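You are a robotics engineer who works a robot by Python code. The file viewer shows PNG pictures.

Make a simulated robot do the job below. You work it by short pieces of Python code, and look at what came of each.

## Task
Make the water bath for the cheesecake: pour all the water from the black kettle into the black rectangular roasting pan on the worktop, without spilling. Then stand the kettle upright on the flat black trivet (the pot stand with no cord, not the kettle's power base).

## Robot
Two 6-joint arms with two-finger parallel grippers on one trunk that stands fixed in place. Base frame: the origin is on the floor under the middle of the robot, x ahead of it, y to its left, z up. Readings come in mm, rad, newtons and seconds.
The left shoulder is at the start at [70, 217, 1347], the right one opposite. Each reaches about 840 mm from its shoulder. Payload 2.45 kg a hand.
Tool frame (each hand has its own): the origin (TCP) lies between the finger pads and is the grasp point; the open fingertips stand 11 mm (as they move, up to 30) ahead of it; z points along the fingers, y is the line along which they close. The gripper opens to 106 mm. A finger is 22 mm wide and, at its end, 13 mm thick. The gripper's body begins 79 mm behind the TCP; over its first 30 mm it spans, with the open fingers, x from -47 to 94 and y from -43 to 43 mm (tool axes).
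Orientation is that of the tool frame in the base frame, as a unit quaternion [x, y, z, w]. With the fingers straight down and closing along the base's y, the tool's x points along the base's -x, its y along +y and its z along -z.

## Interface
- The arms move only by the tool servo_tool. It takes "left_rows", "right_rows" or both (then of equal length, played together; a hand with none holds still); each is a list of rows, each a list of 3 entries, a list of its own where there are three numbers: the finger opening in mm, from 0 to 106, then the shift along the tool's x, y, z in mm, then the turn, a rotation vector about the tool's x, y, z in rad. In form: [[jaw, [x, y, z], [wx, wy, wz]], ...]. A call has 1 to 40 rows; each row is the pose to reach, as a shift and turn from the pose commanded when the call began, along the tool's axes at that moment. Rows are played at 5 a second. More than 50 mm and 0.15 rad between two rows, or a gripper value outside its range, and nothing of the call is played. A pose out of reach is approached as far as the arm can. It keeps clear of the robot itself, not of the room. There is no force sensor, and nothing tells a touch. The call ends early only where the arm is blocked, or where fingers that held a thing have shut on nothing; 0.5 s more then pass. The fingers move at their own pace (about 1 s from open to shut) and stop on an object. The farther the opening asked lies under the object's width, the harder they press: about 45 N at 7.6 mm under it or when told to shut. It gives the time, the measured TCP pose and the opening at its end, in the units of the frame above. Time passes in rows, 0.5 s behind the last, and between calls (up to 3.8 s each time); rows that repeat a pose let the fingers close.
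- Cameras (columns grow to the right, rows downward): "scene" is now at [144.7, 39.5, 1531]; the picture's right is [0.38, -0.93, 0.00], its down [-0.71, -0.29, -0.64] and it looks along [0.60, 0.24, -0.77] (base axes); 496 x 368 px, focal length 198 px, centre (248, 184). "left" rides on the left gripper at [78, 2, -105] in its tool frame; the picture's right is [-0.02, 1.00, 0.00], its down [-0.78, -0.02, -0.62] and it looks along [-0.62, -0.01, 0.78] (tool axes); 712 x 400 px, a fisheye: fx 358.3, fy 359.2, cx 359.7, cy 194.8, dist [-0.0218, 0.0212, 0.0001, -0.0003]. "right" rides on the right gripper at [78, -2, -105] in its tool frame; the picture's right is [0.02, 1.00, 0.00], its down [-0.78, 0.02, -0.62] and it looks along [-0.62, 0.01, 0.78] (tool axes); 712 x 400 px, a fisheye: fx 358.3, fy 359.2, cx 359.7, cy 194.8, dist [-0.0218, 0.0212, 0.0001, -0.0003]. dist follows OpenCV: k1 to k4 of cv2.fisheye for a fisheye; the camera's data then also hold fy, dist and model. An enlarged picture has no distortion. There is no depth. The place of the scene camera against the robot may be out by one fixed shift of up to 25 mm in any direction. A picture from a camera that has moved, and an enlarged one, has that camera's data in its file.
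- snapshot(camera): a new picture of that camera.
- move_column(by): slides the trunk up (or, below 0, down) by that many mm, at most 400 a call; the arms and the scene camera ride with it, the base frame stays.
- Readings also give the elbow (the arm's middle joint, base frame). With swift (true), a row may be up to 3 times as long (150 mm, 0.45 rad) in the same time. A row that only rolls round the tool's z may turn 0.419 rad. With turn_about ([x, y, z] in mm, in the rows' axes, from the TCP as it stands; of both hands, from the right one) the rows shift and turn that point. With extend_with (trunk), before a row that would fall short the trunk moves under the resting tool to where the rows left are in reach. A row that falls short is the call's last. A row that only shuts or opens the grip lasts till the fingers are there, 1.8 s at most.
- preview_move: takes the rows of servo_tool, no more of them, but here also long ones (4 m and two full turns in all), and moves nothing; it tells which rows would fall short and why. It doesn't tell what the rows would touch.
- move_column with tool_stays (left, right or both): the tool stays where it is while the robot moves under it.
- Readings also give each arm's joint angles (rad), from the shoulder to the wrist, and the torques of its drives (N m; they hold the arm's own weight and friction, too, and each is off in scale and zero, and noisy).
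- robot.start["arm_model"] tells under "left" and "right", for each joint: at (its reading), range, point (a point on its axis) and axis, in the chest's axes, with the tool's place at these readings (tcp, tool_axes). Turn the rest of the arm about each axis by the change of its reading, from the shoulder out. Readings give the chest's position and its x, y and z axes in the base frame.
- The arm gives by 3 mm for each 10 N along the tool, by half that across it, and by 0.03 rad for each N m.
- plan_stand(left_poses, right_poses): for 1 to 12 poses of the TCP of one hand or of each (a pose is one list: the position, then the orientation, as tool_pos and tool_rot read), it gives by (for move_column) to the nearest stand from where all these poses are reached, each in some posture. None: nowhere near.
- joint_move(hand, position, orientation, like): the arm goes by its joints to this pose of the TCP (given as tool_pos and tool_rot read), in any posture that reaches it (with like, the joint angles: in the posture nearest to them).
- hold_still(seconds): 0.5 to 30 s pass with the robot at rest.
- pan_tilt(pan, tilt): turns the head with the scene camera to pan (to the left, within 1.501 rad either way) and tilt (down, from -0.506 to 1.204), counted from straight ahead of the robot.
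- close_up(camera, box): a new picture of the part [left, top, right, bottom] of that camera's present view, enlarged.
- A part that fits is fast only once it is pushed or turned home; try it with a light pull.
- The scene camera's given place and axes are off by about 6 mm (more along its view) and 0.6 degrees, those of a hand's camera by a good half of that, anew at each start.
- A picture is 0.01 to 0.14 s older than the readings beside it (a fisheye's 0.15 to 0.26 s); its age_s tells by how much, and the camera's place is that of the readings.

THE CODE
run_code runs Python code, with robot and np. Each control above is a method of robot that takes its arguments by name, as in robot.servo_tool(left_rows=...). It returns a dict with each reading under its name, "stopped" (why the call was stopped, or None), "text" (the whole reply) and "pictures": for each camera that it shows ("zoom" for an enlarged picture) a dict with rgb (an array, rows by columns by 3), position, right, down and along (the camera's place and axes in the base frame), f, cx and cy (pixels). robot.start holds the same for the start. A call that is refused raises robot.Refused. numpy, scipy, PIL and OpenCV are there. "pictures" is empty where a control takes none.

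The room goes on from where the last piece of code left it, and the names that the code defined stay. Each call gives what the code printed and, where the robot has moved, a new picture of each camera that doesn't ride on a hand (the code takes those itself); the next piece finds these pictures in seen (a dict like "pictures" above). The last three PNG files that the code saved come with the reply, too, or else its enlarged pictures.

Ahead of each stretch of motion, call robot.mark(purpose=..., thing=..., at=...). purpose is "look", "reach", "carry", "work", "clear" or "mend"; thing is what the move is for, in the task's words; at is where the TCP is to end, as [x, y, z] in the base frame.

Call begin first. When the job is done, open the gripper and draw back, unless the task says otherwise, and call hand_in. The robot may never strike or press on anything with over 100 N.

Request:
begin()

```text
The code runs in /workdir/runs/start0.
time: 0.0
left_tool_pos: [395.2, 426.3, 1248.7]
left_tool_rot: [0.0, 1.0, 0.0, -0.001]
left_finger_gap: 106.0
left_joint angles: [0.262, 1.73, 0.0, 1.939, 1.812, -1.758, 0.37]
left_joint torques: [7.51, 11.41, -0.04, -1.13, 0.04, 0.09, -0.03]
left_elbow: [86.6, 510.9, 1400.6]
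right_tool_pos: [606.9, 16.3, 1354.0]
right_tool_rot: [-0.001, 1.0, -0.001, 0.0]
right_finger_gap: 106.3
right_joint angles: [1.904, -0.38, 0.0, 0.122, 0.134, -2.0, 0.417]
right_joint torques: [20.33, 2.61, -1.24, 6.35, -0.11, -0.15, -0.03]
right_elbow: [320.1, -104.6, 1468.5]
trunk travel left (down, up): [-820.0, 120.0]
chest position: [3.7, 2.2, 1347.3]
chest axes: [[1.0, 0.0004, -0.003], [-0.0004, 1.0, -0.0019], [0.003, 0.0019, 1.0]]
head pan, tilt: [0.386, 0.869]
at 0 s; pictures: scene
```

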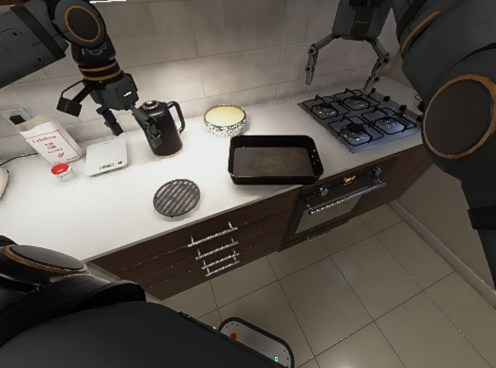

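```python
import pprint
from PIL import Image
s=robot.start
print({k:(v if k not in('pictures','text') else None) for k,v in s.items()})
p=s['pictures']['scene']
print({k:v for k,v in p.items() if k!='rgb'})
def save(p,name,scale=1):
    im=Image.fromarray(np.asarray(p['rgb']).astype(np.uint8))
    if scale!=1: im=im.resize((int(im.width*scale),int(im.height*scale)),Image.LANCZOS)
    im.save(name)
r=robot.close_up(camera='scene',box=[110,80,210,170]); zk=r['pictures']['zoom']; save(zk,'zk.png'); print(r['text'])
r=robot.snapshot(camera='left'); L0=r['pictures']['left']; save(L0,'L0.png',1.5)
r=robot.snapshot(camera='right'); R0=r['pictures']['right']; save(R0,'R0.png',1.5)
print({k:v for k,v in L0.items() if k!='rgb'})
print({k:v for k,v in zk.items() if k!='rgb'})
```

```text
{'stopped': None, 'text': None, 'time': 0.0, 'left_tool_pos': [395.2, 426.3, 1248.7], 'left_tool_rot': [0.0, 1.0, 0.0, -0.001], 'left_finger_gap': 106.0, 'left_joint angles': [0.262, 1.73, 0.0, 1.939, 1.812, -1.758, 0.37], 'left_joint torques': [7.51, 11.41, -0.04, -1.13, 0.04, 0.09, -0.03], 'left_elbow': [86.6, 510.9, 1400.6], 'right_tool_pos': [606.9, 16.3, 1354.0], 'right_tool_rot': [-0.001, 1.0, -0.001, 0.0], 'right_finger_gap': 106.3, 'right_joint angles': [1.904, -0.38, 0.0, 0.122, 0.134, -2.0, 0.417], 'right_joint torques': [20.33, 2.61, -1.24, 6.35, -0.11, -0.15, -0.03], 'right_elbow': [320.1, -104.6, 1468.5], 'trunk travel left (down, up)': [-820.0, 120.0], 'chest position': [3.7, 2.2, 1347.3], 'chest axes': [[1.0, 0.0004, -0.003], [-0.0004, 1.0, -0.0019], [0.003, 0.0019, 1.0]], 'head pan, tilt': [0.386, 0.869], 'pictures': None, 'arm_model': {'left': {'at': [0.2625, 1.72892, 0.0, 1.93889, 1.81095, -1.75807, 0.37001], 'range': [[-1.15192, 2.96706], [-0.40143, 2.56563], [0.0, 0.0], [0.03491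, 2.51327], [-2.86234, 2.86234], [-2.00713, 0.95993], [-3.00197, 3.00197]], 'point': [[65.9, 145.1, 0.9], [65.9, 214.1, 1.1], [62.2, 302.2, 14.8], [82.2, 507.9, 54.6], [185.7, 498.4, 81.2], [386.4, 420.4, 122.7], [386.6, 420.6, 67.7]], 'axis': [[0.0, -1.0, -0.0019], [0.965, -0.0005, 0.2624], [0.0, 0.0, 0.0], [0.2591, 0.1594, -0.9526], [-0.9152, 0.3557, -0.1894], [-0.3614, -0.9324, -0.0046], [-0.0048, -0.0031, 1.0]], 'slides': [False, False, False, False, False, False, False], 'tcp': [387.4, 421.1, -94.3], 'tool_axes': [[-1.0, -0.0002, -0.0048], [-0.0002, 1.0, 0.0031], [0.0048, 0.0031, -1.0]]}, 'right': {'at': [1.9045, -0.38013, 0.0, 0.12235, 0.13439, -1.99927, 0.41696], 'range': [[-1.15192, 2.96706], [-0.40143, 2.56563], [0.0, 0.0], [0.03491, 2.51327], [-2.86234, 2.86234], [-2.00713, 0.95993], [-3.00197, 3.00197]], 'point': [[65.9, -150.3, 0.4], [65.9, -219.3, 0.2], [144.2, -186.2, 27.7], [317.0, -109.1, 119.6], [415.5, -69.8, 136.4], [597.3, 10.8, 228.6], [597.6, 11.0, 173.6]], 'axis': [[0.0, -1.0, -0.0019], [0.3303, 0.0018, -0.9439], [0.0, 0.0, 0.0], [0.3503, -0.9288, 0.1208], [0.8296, 0.3675, 0.4203], [0.4054, -0.9142, -0.0008], [0.0045, 0.0029, -1.0]], 'slides': [False, False, False, False, False, False, False], 'tcp': [598.3, 11.4, 11.6], 'tool_axes': [[-1.0, -0.0004, -0.0045], [-0.0004, 1.0, 0.0029], [0.0045, 0.0029, -1.0]]}}}
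{'position': array([ 144.7,   39.5, 1531. ]), 'right': array([ 3.759e-01, -9.267e-01,  7.000e-04]), 'down': array([-0.7092, -0.2882, -0.6434]), 'along': array([ 0.5964,  0.2414, -0.7655]), 'f': 198.0, 'cx': 248.0, 'cy': 184.0, 'age_s': 0.033}
4.09 times; it has an f, cx and cy of its own
{'position': array([ 317.6,  428.3, 1352.3]), 'right': array([ 0.0203,  0.9998, -0.0011]), 'down': array([ 0.7831, -0.0152,  0.6218]), 'along': array([ 0.6216, -0.0135, -0.7832]), 'f': 358.3, 'cx': 359.7, 'cy': 194.8, 'fy': 359.2, 'dist': array([-0.0218,  0.0212,  0.0001, -0.0003]), 'model': 'fisheye', 'age_s': 0.173}
{'position': array([ 144.7,   39.5, 1531. ]), 'right': array([ 3.759e-01, -9.267e-01,  7.000e-04]), 'down': array([-0.7092, -0.2882, -0.6434]), 'along': array([ 0.5964,  0.2414, -0.7655]), 'f': 809.7, 'cx': 607.8, 'cy': 425.2, 'age_s': 0.033}
at 0 s; pictures: zk.png, L0.png, R0.png
```

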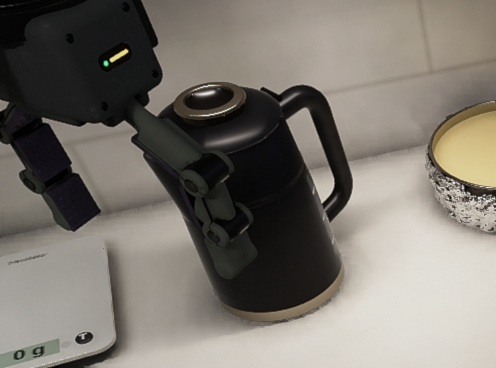

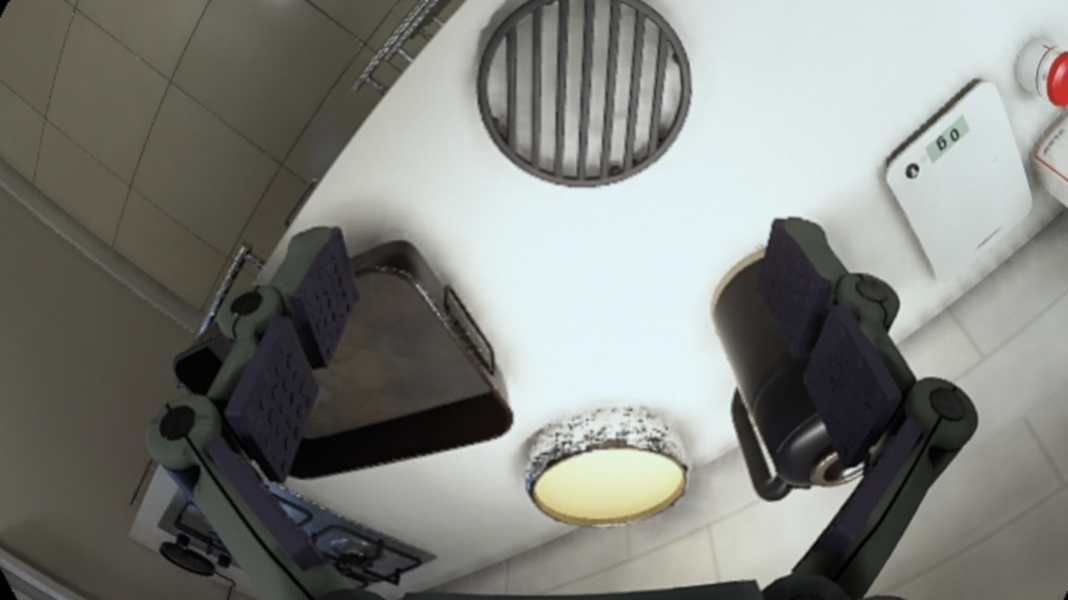

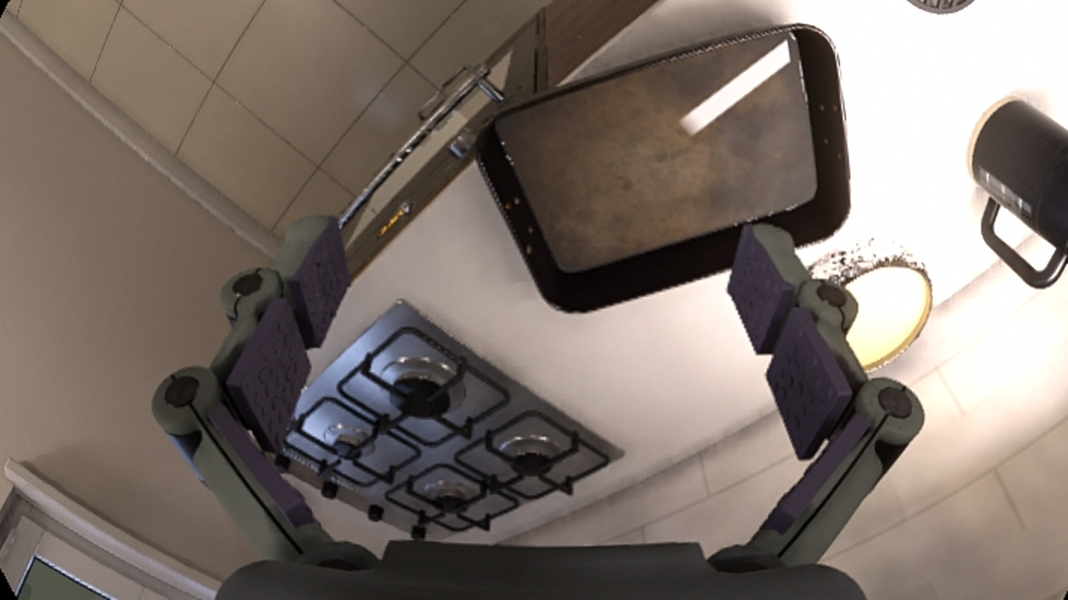

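```python
import cv2
from scipy.spatial.transform import Rotation as Rot
def ray(p,u,v):
    f=p['f']; fy=p.get('fy',f) or f
    x=(u-p['cx'])/f; y=(v-p['cy'])/fy
    if p.get('model')=='fisheye':
        K=np.eye(3); 
        x,y=cv2.fisheye.undistortPoints(np.array([[[x,y]]],float),K,np.array(p['dist'],float))[0,0]
    d=x*np.array(p['right'])+y*np.array(p['down'])+np.array(p['along'])
    return np.array(p['position'],float), d/np.linalg.norm(d)
def onz(p,u,v,z):
    o,d=ray(p,u,v); return o+d*(z-o[2])/d[2]
def proj(p,P):
    P=np.atleast_2d(np.array(P,float))-np.array(p['position'])
    x=P@np.array(p['right']);y=P@np.array(p['down']);z=P@np.array(p['along'])
    f=p['f']; fy=p.get('fy',f) or f
    if p.get('model')=='fisheye':
        r=np.hypot(x,y); th=np.arctan2(r,z); k=p['dist']
        td=th*(1+k[0]*th**2+k[1]*th**4+k[2]*th**6+k[3]*th**8)
        return np.c_[f*td*x/r+p['cx'],fy*td*y/r+p['cy']]
    return np.c_[f*x/z+p['cx'],fy*y/z+p['cy']]
def tri(*obs):
    A=np.zeros((3,3));b=np.zeros(3);rs=[]
    for p,u,v in obs:
        o,d=ray(p,u,v);M=np.eye(3)-np.outer(d,d);A+=M;b+=M@o;rs.append((o,M))
    X=np.linalg.solve(A,b)
    return X.round(1),[round(float(np.linalg.norm(M@(X-o))),1) for o,M in rs]
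def zoom(cam,box,name=None,scale=2):
    z=robot.close_up(camera=cam,box=box)['pictures']['zoom']
    if name: save(z,name,scale)
    return z
S0=s['pictures']['scene']
zk=zoom('scene',[120,90,200,165],'zk.png')
zkl=zoom('left',[455,150,620,345],'zkl.png')
zkr=zoom('right',[610,50,712,205],'zkr.png')
for z in (zk,zkl,zkr): print(z['rgb'].shape,{k:v for k,v in z.items() if k!='rgb'})
```

```text
(368, 496, 3) {'position': array([ 144.7,   39.5, 1531. ]), 'right': array([ 3.759e-01, -9.267e-01,  7.000e-04]), 'down': array([-0.7092, -0.2882, -0.6434]), 'along': array([ 0.5964,  0.2414, -0.7655]), 'f': 971.6, 'cx': 679.8, 'cy': 461.2, 'age_s': 0.033}
(712, 712, 3) {'position': array([ 317.6,  428.3, 1352.3]), 'right': array([ 0.0203,  0.9998, -0.0011]), 'down': array([ 0.7831, -0.0152,  0.6218]), 'along': array([ 0.6216, -0.0135, -0.7832]), 'f': 997.2, 'cx': -265.2, 'cy': 154.5, 'age_s': 0.173}
(712, 712, 3) {'position': array([ 528.6,   16.3, 1458.1]), 'right': array([-2.310e-02,  9.998e-01, -9.000e-04]), 'down': array([0.7836, 0.0188, 0.6209]), 'along': array([ 0.6208,  0.0136, -0.7838]), 'f': 882.9, 'cx': -747.7, 'cy': 635.9, 'age_s': 0.227}
at 0 s; pictures: zk.png, zkl.png, zkr.png
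```

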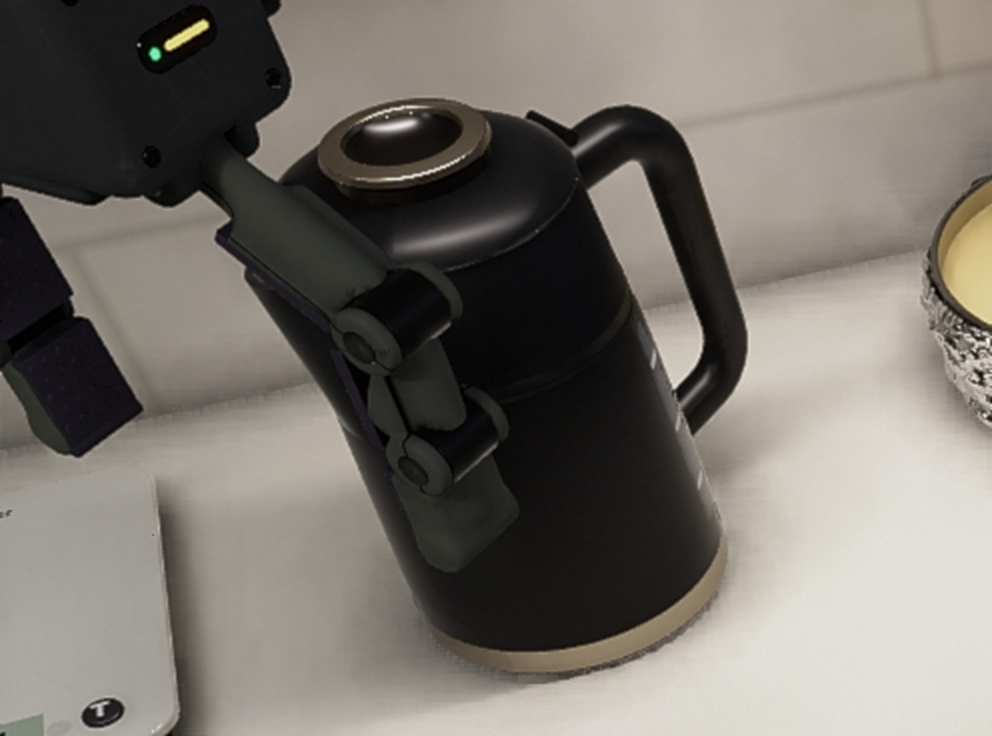

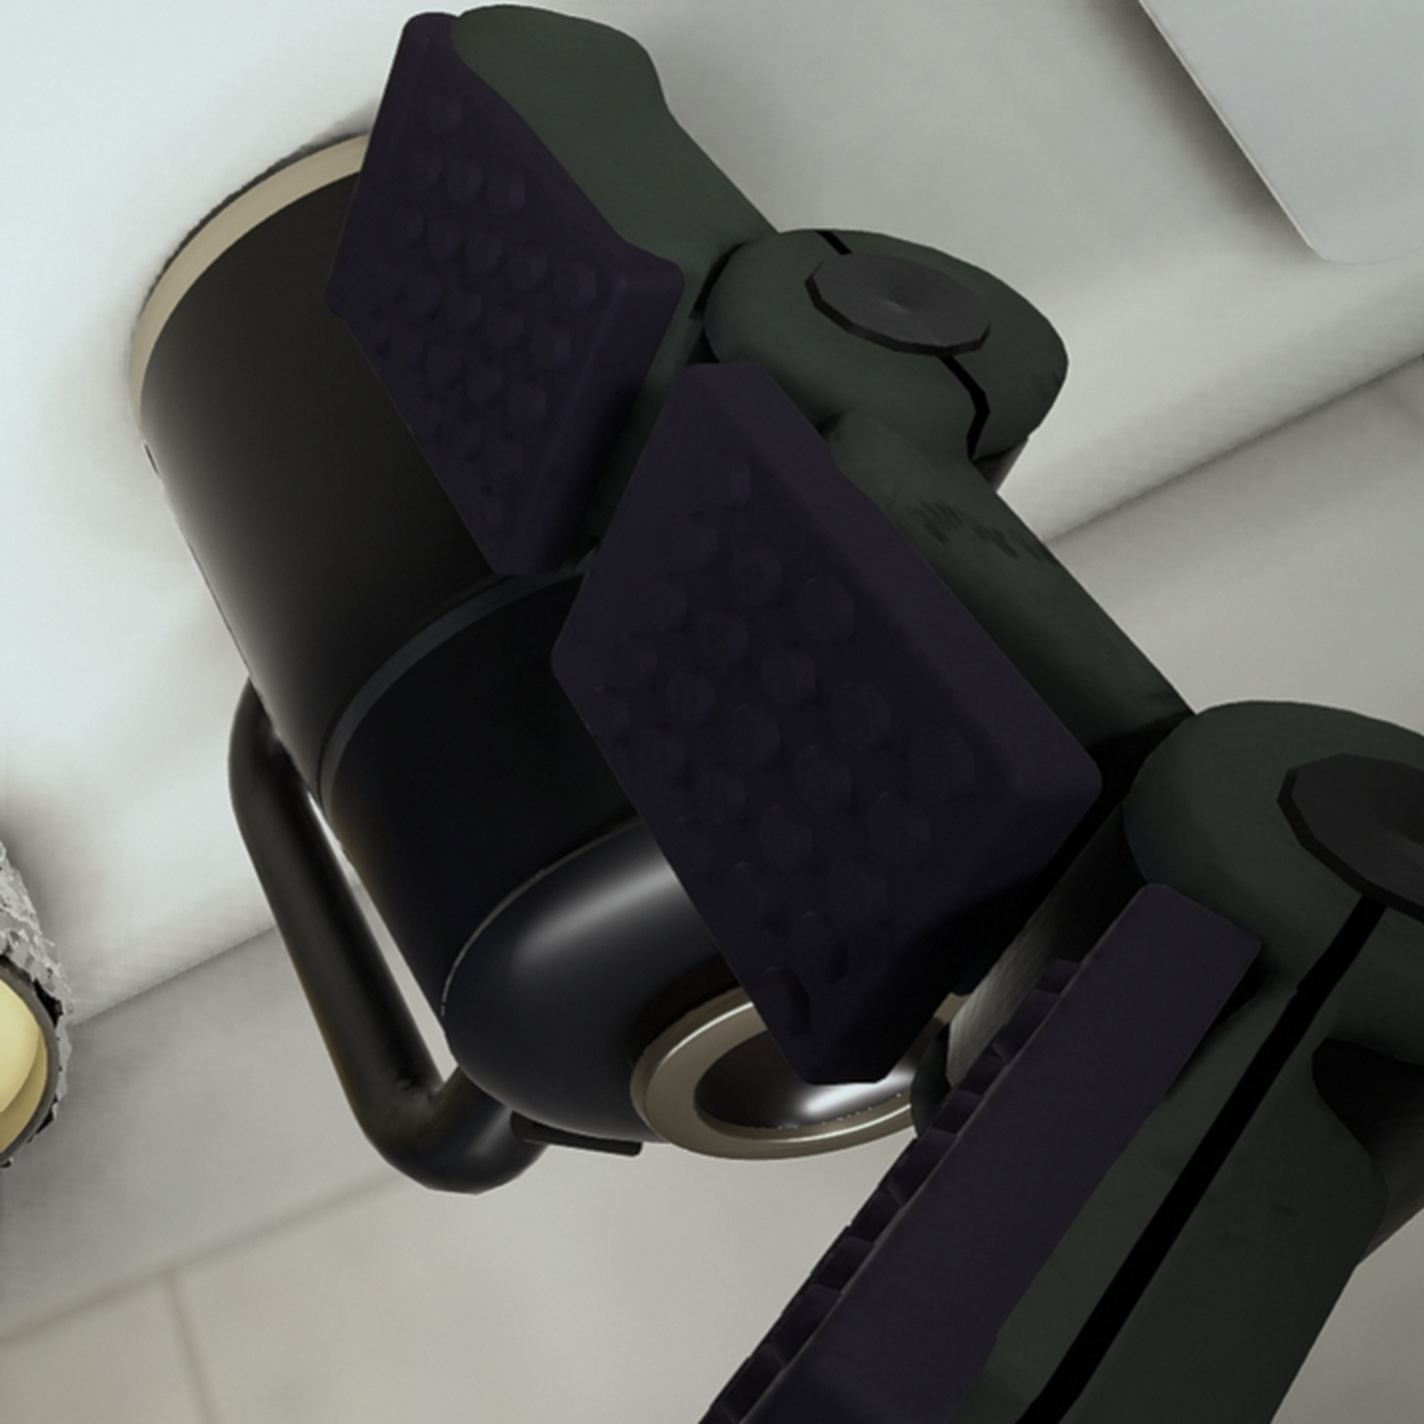

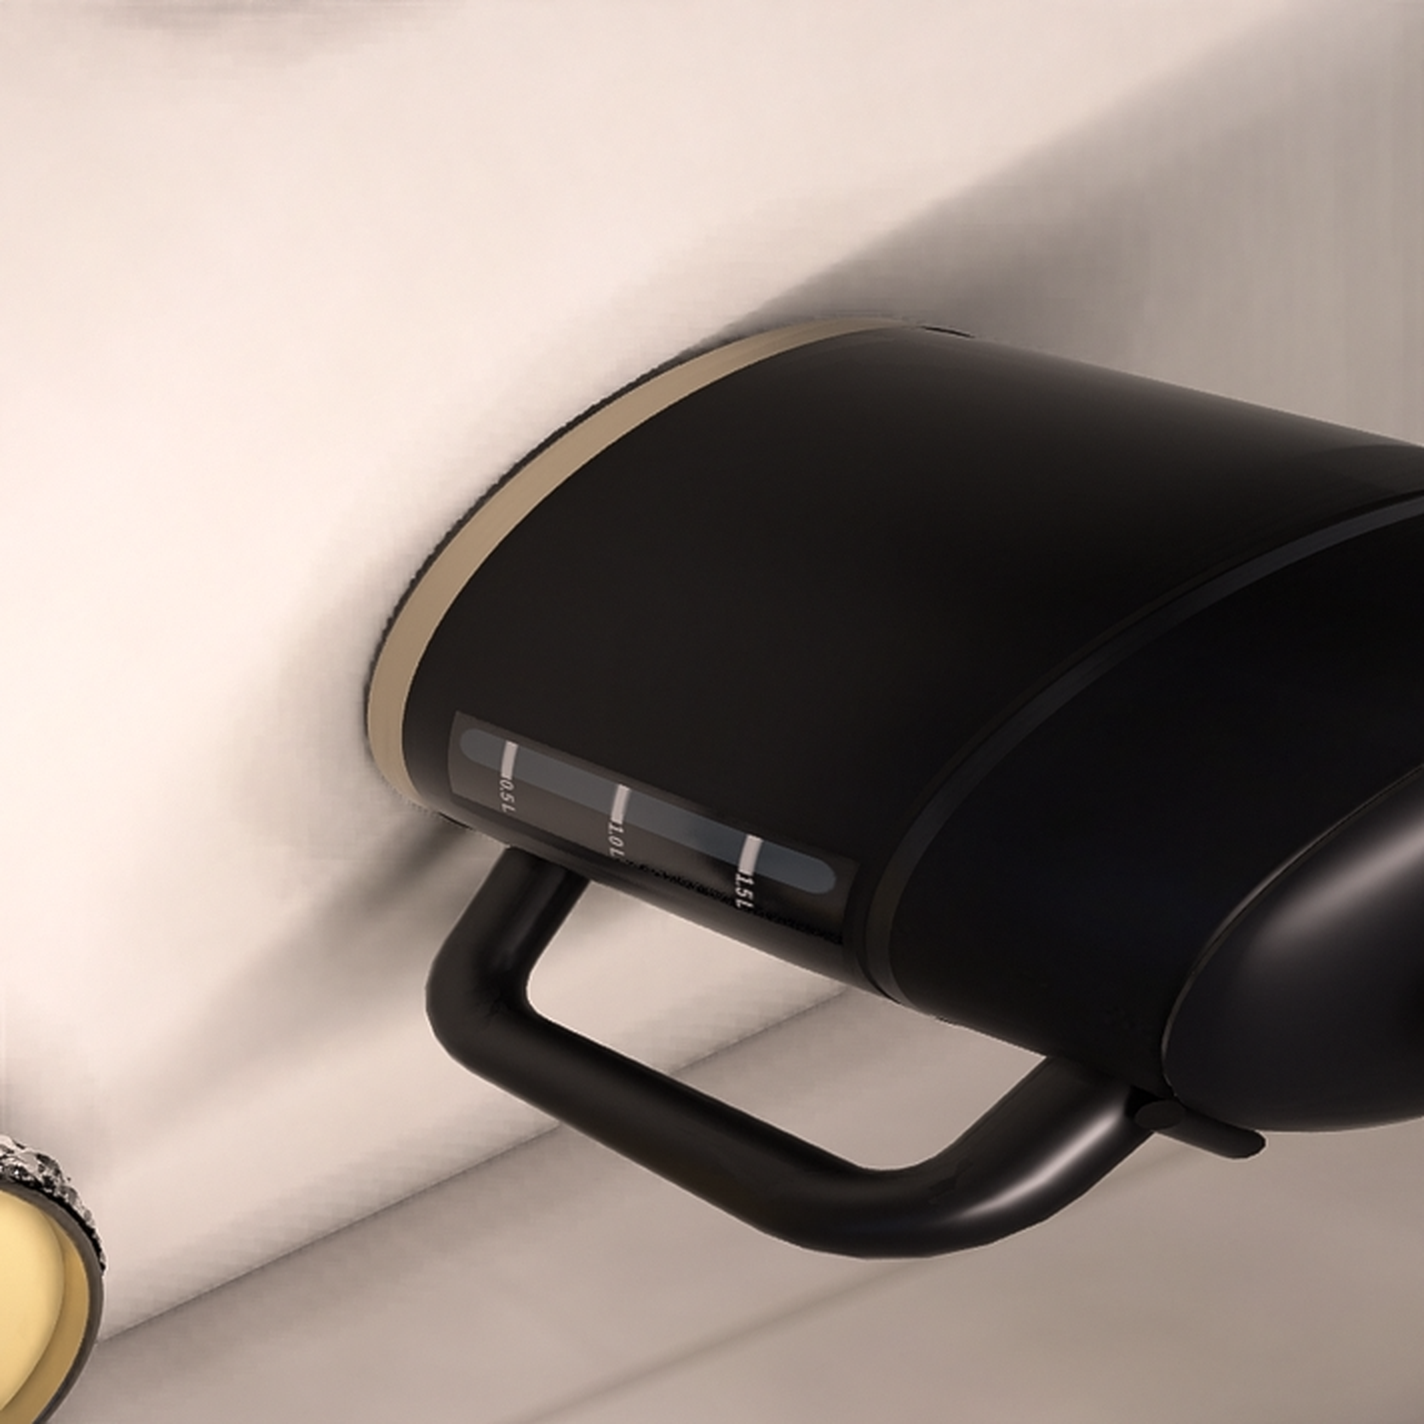

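```python
zp=zoom('scene',[195,95,335,200],'zp.png')
zt=zoom('scene',[135,165,225,230],'zt.png')
zl=zoom('scene',[0,90,170,220],'zl.png')
```

```text
at 0 s; pictures: zp.png, zt.png, zl.png
```

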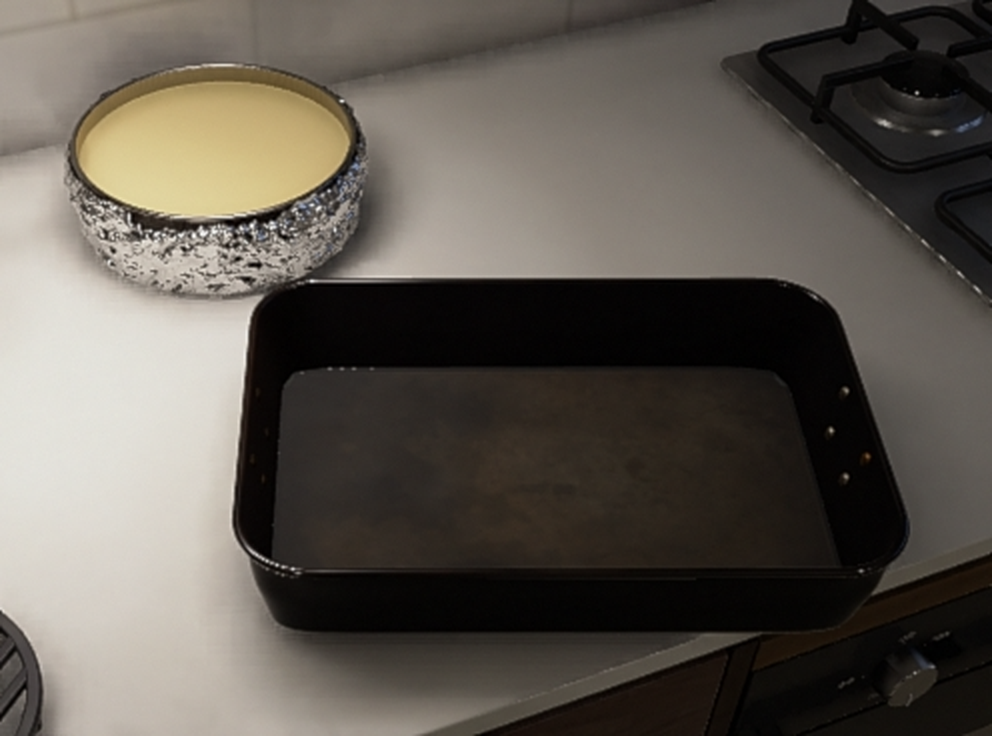

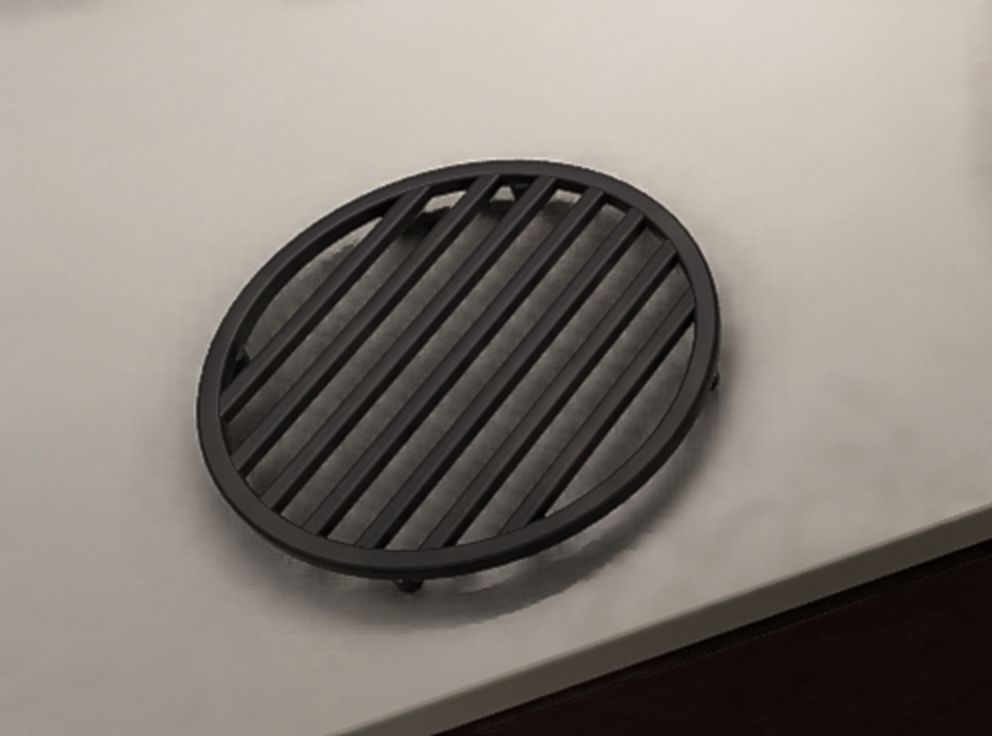

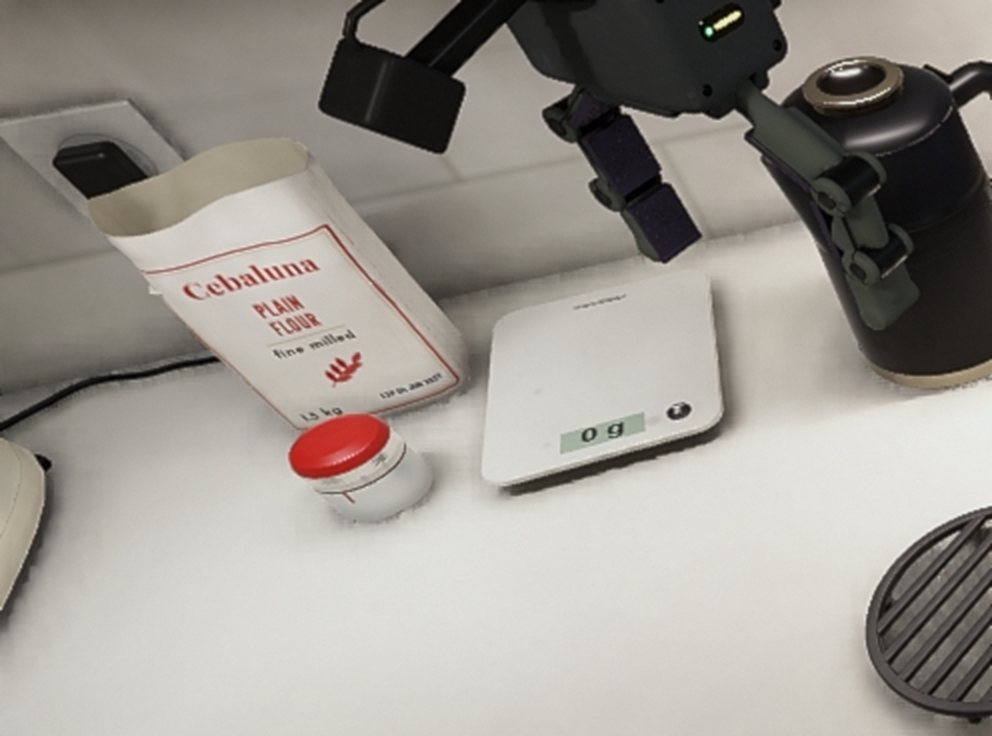

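```python
ztl=zoom('left',[300,0,480,140],'ztl.png',1.5)
zpr=zoom('right',[300,0,590,220],'zpr.png',1.5)
zpl=zoom('left',[200,140,480,370],'zpl.png',1.5)
```

```text
at 0 s; pictures: ztl.png, zpr.png, zpl.png
```

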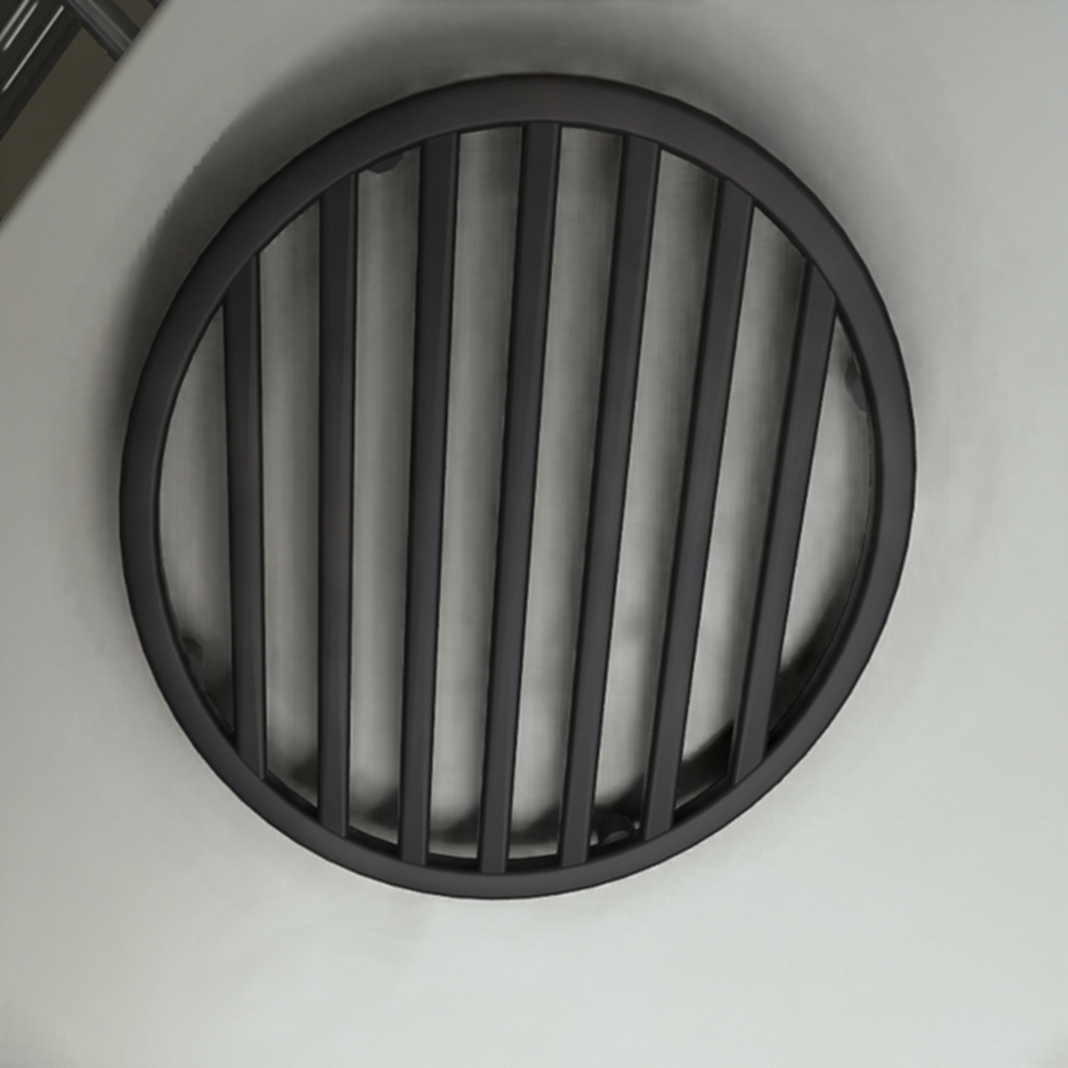

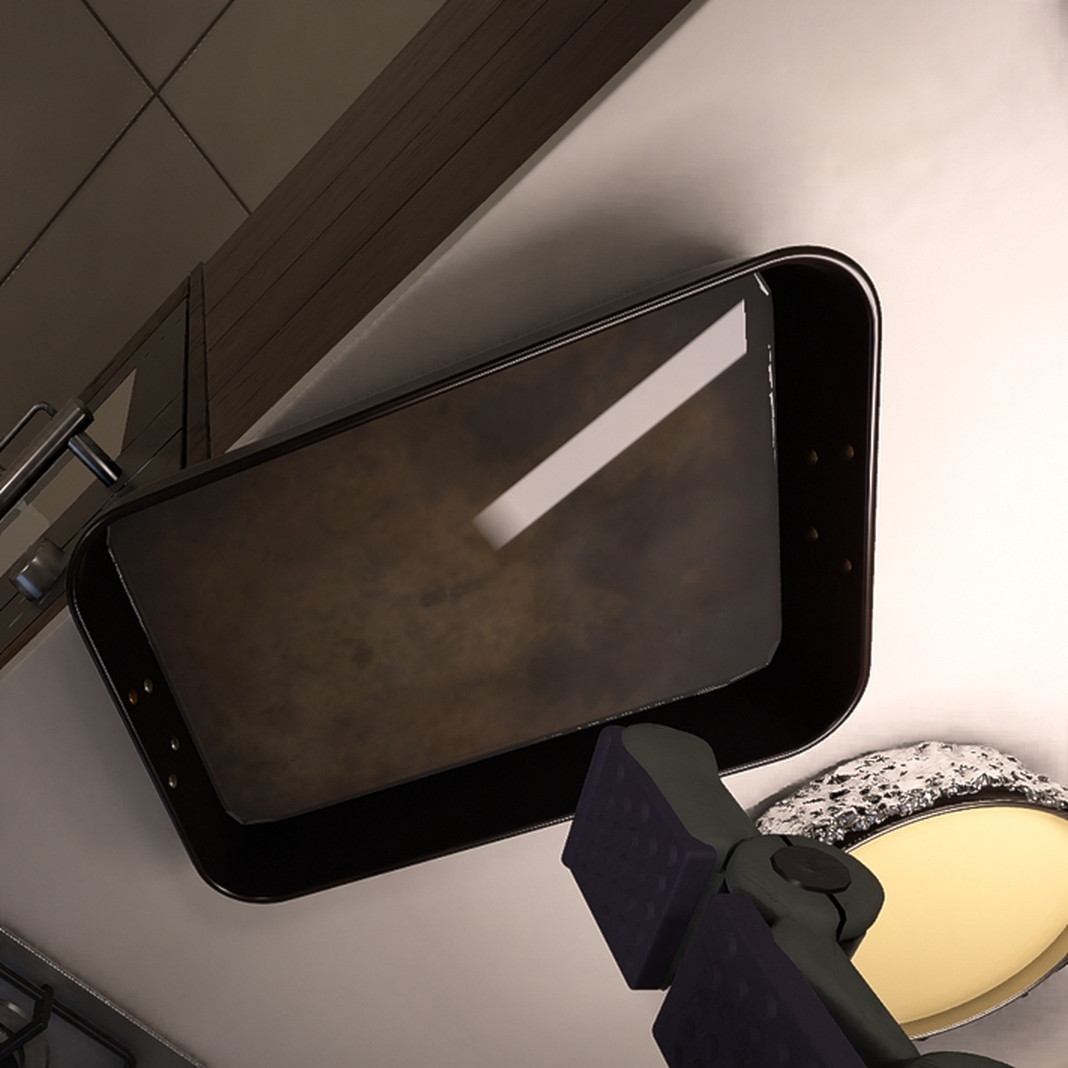

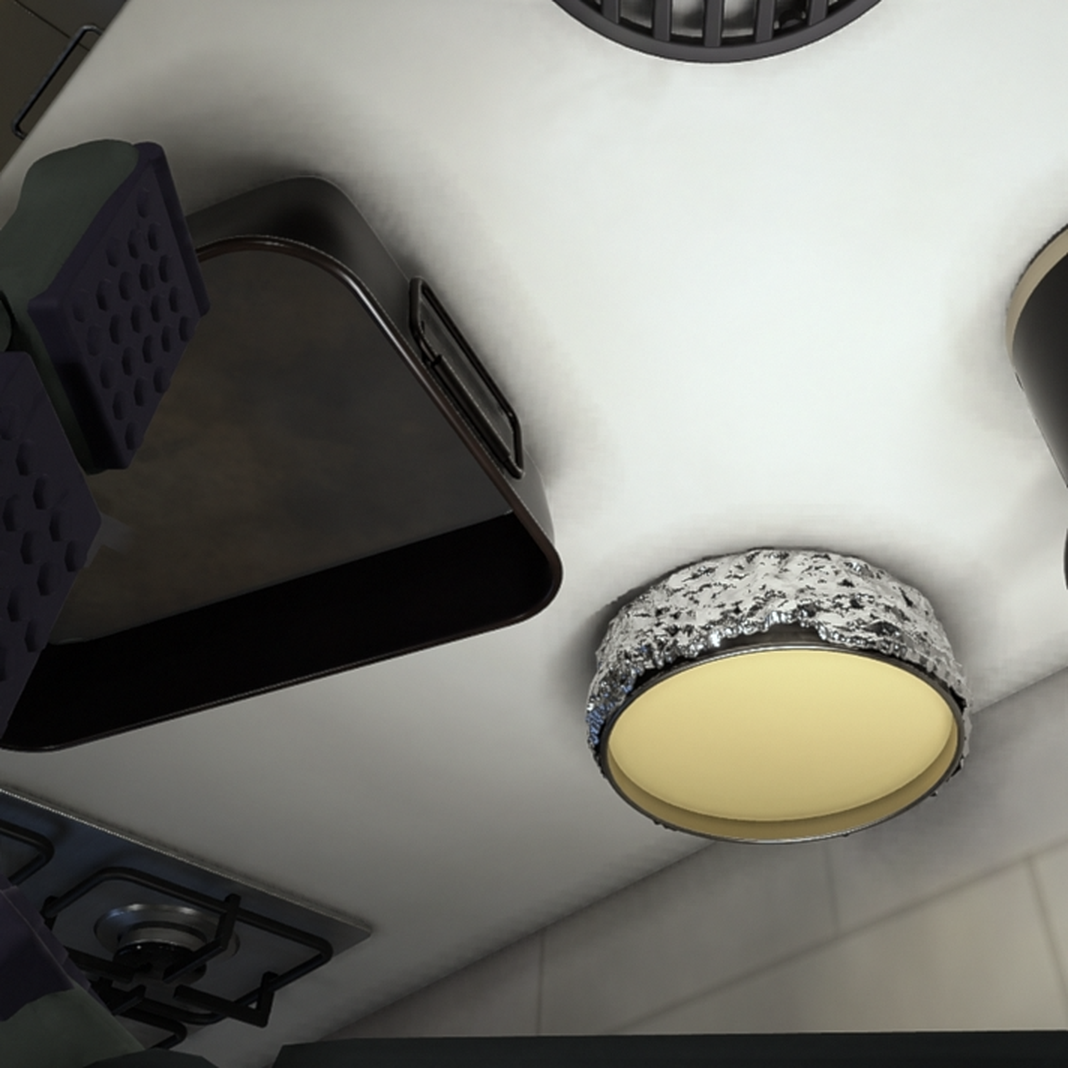

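```python
def O(p,u,v,sc): return (p,(u+.5)/sc-.5,(v+.5)/sc-.5)
def O(p,u,v,sc): return (p,u/sc,v/sc)
print('hob',tri(O(zp,722,62,2),O(zpl,372,932,1.5),O(R0,625,455,1.5)), tri(O(zpl,372,932,1.5),O(R0,625,455,1.5)))
for a,b in [((845,392),(171,781)),((829,431),(174,744)),((865,458),(133,697)),((844,479),(148,686))]:
    print('rivet',tri(O(zp,*a,2),O(zpr,*b,1.5)))
print('trivet bar ends',tri(O(zt,594,190,2),O(ztl,493,873,1.5)),tri(O(zt,314,531,2),O(ztl,541,123,1.5)))
print('lever tip',tri(O(zk,531,114,2),O(zkl,638,1149,2),O(zkr,1250,1145,2)),tri(O(zkl,638,1149,2),O(zkr,1250,1145,2)))
print('handle top corner',tri(O(zk,655,140,2),O(zkl,420,1135,2),O(zkr,890,1215,2)))
print('handle low corner',tri(O(zk,722,355,2),O(zkl,262,770,2),O(zkr,480,1010,2)))
```

```text
hob (array([1347.9,  195.6,  908.5]), [1.2, 7.0, 8.0]) (array([1349.2,  195.1,  907.4]), [7.5, 7.5])
rivet (array([850.4,  16. , 979.2]), [4.2, 4.2])
rivet (array([841. ,  17.6, 955. ]), [4.5, 4.5])
rivet (array([797.4,  -4.9, 978.6]), [4.1, 4.1])
rivet (array([804.9,   2. , 952.6]), [4.0, 4.0])
trivet bar ends (array([538.9, 460.6, 919.7]), [3.8, 3.8]) (array([375. , 463. , 924.7]), [6.7, 6.7])
lever tip (array([ 755.7,  680.1, 1111.4]), [5.9, 6.5, 5.7]) (array([ 754.4,  683.7, 1110.3]), [5.2, 5.2])
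handle top corner (array([ 794.7,  651.5, 1086.7]), [5.5, 5.6, 4.7])
handle low corner (array([800.3, 651.3, 969.6]), [4.1, 3.8, 4.8])
at 0 s; pictures: none, as the robot has not moved
```

```python
zhr=zoom('scene',[295,20,395,105],'zhr.png')
zhl=zoom('scene',[88,85,172,150],'zhl.png')
def pose(r,h): return np.array(r[h+'_tool_pos'],float),Rot.from_quat(r[h+'_tool_rot']).as_matrix()
def draw(p,pts_list,name,scale=2,gamma=1.0):
    a=(255*(np.asarray(p['rgb'])/255.)**gamma).astype(np.uint8)
    im=cv2.resize(a,None,fx=scale,fy=scale,interpolation=cv2.INTER_CUBIC)
    cols=[(0,255,0),(255,0,0),(0,200,255),(255,255,0),(255,0,255)]
    for i,pts in enumerate(pts_list):
        pts=np.atleast_2d(pts)
        ok=((pts-p['position'])@p['along'])>5
        uv=proj(p,pts[ok])*scale if ok.any() else []
        for u,v in uv:
            if abs(u)<1e4 and abs(v)<1e4: cv2.circle(im,(int(u),int(v)),2 if len(pts)<20 else 1,cols[i%5],-1)
    Image.fromarray(im).save(name)
for h,z,n in (('left',zhl,'zhl.png'),('right',zhr,'zhr.png')):
    t,R=pose(s,h)
    pts=np.array([[x,y,11] for x in(-11,11) for y in(-53,53)])@R.T+t
    draw(z,[pts],n,2,0.6); print(proj(z,pts)*2)
t,R=pose(s,'left'); pts=np.array([[x,y,11] for x in(-11,11) for y in(-53,53)])@R.T+t
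draw(L0,[pts],'L0.png',2,0.6); print(proj(L0,pts)*2)
```

```text
[[804.87620584 669.12941789]
 [406.30696752 552.13643465]
 [733.30726091 733.82132857]
 [327.5328476  610.08206499]]
[[700.60489503 609.13610089]
 [249.85515162 537.34503207]
 [699.61068132 650.00347424]
 [234.83579966 573.47689735]]
[[469.50388693 384.54592123]
 [970.88877657 376.82230086]
 [445.50948206 295.84589303]
 [990.79803555 286.49523375]]
at 0 s; pictures: zhl.png, zhr.png, L0.png
```

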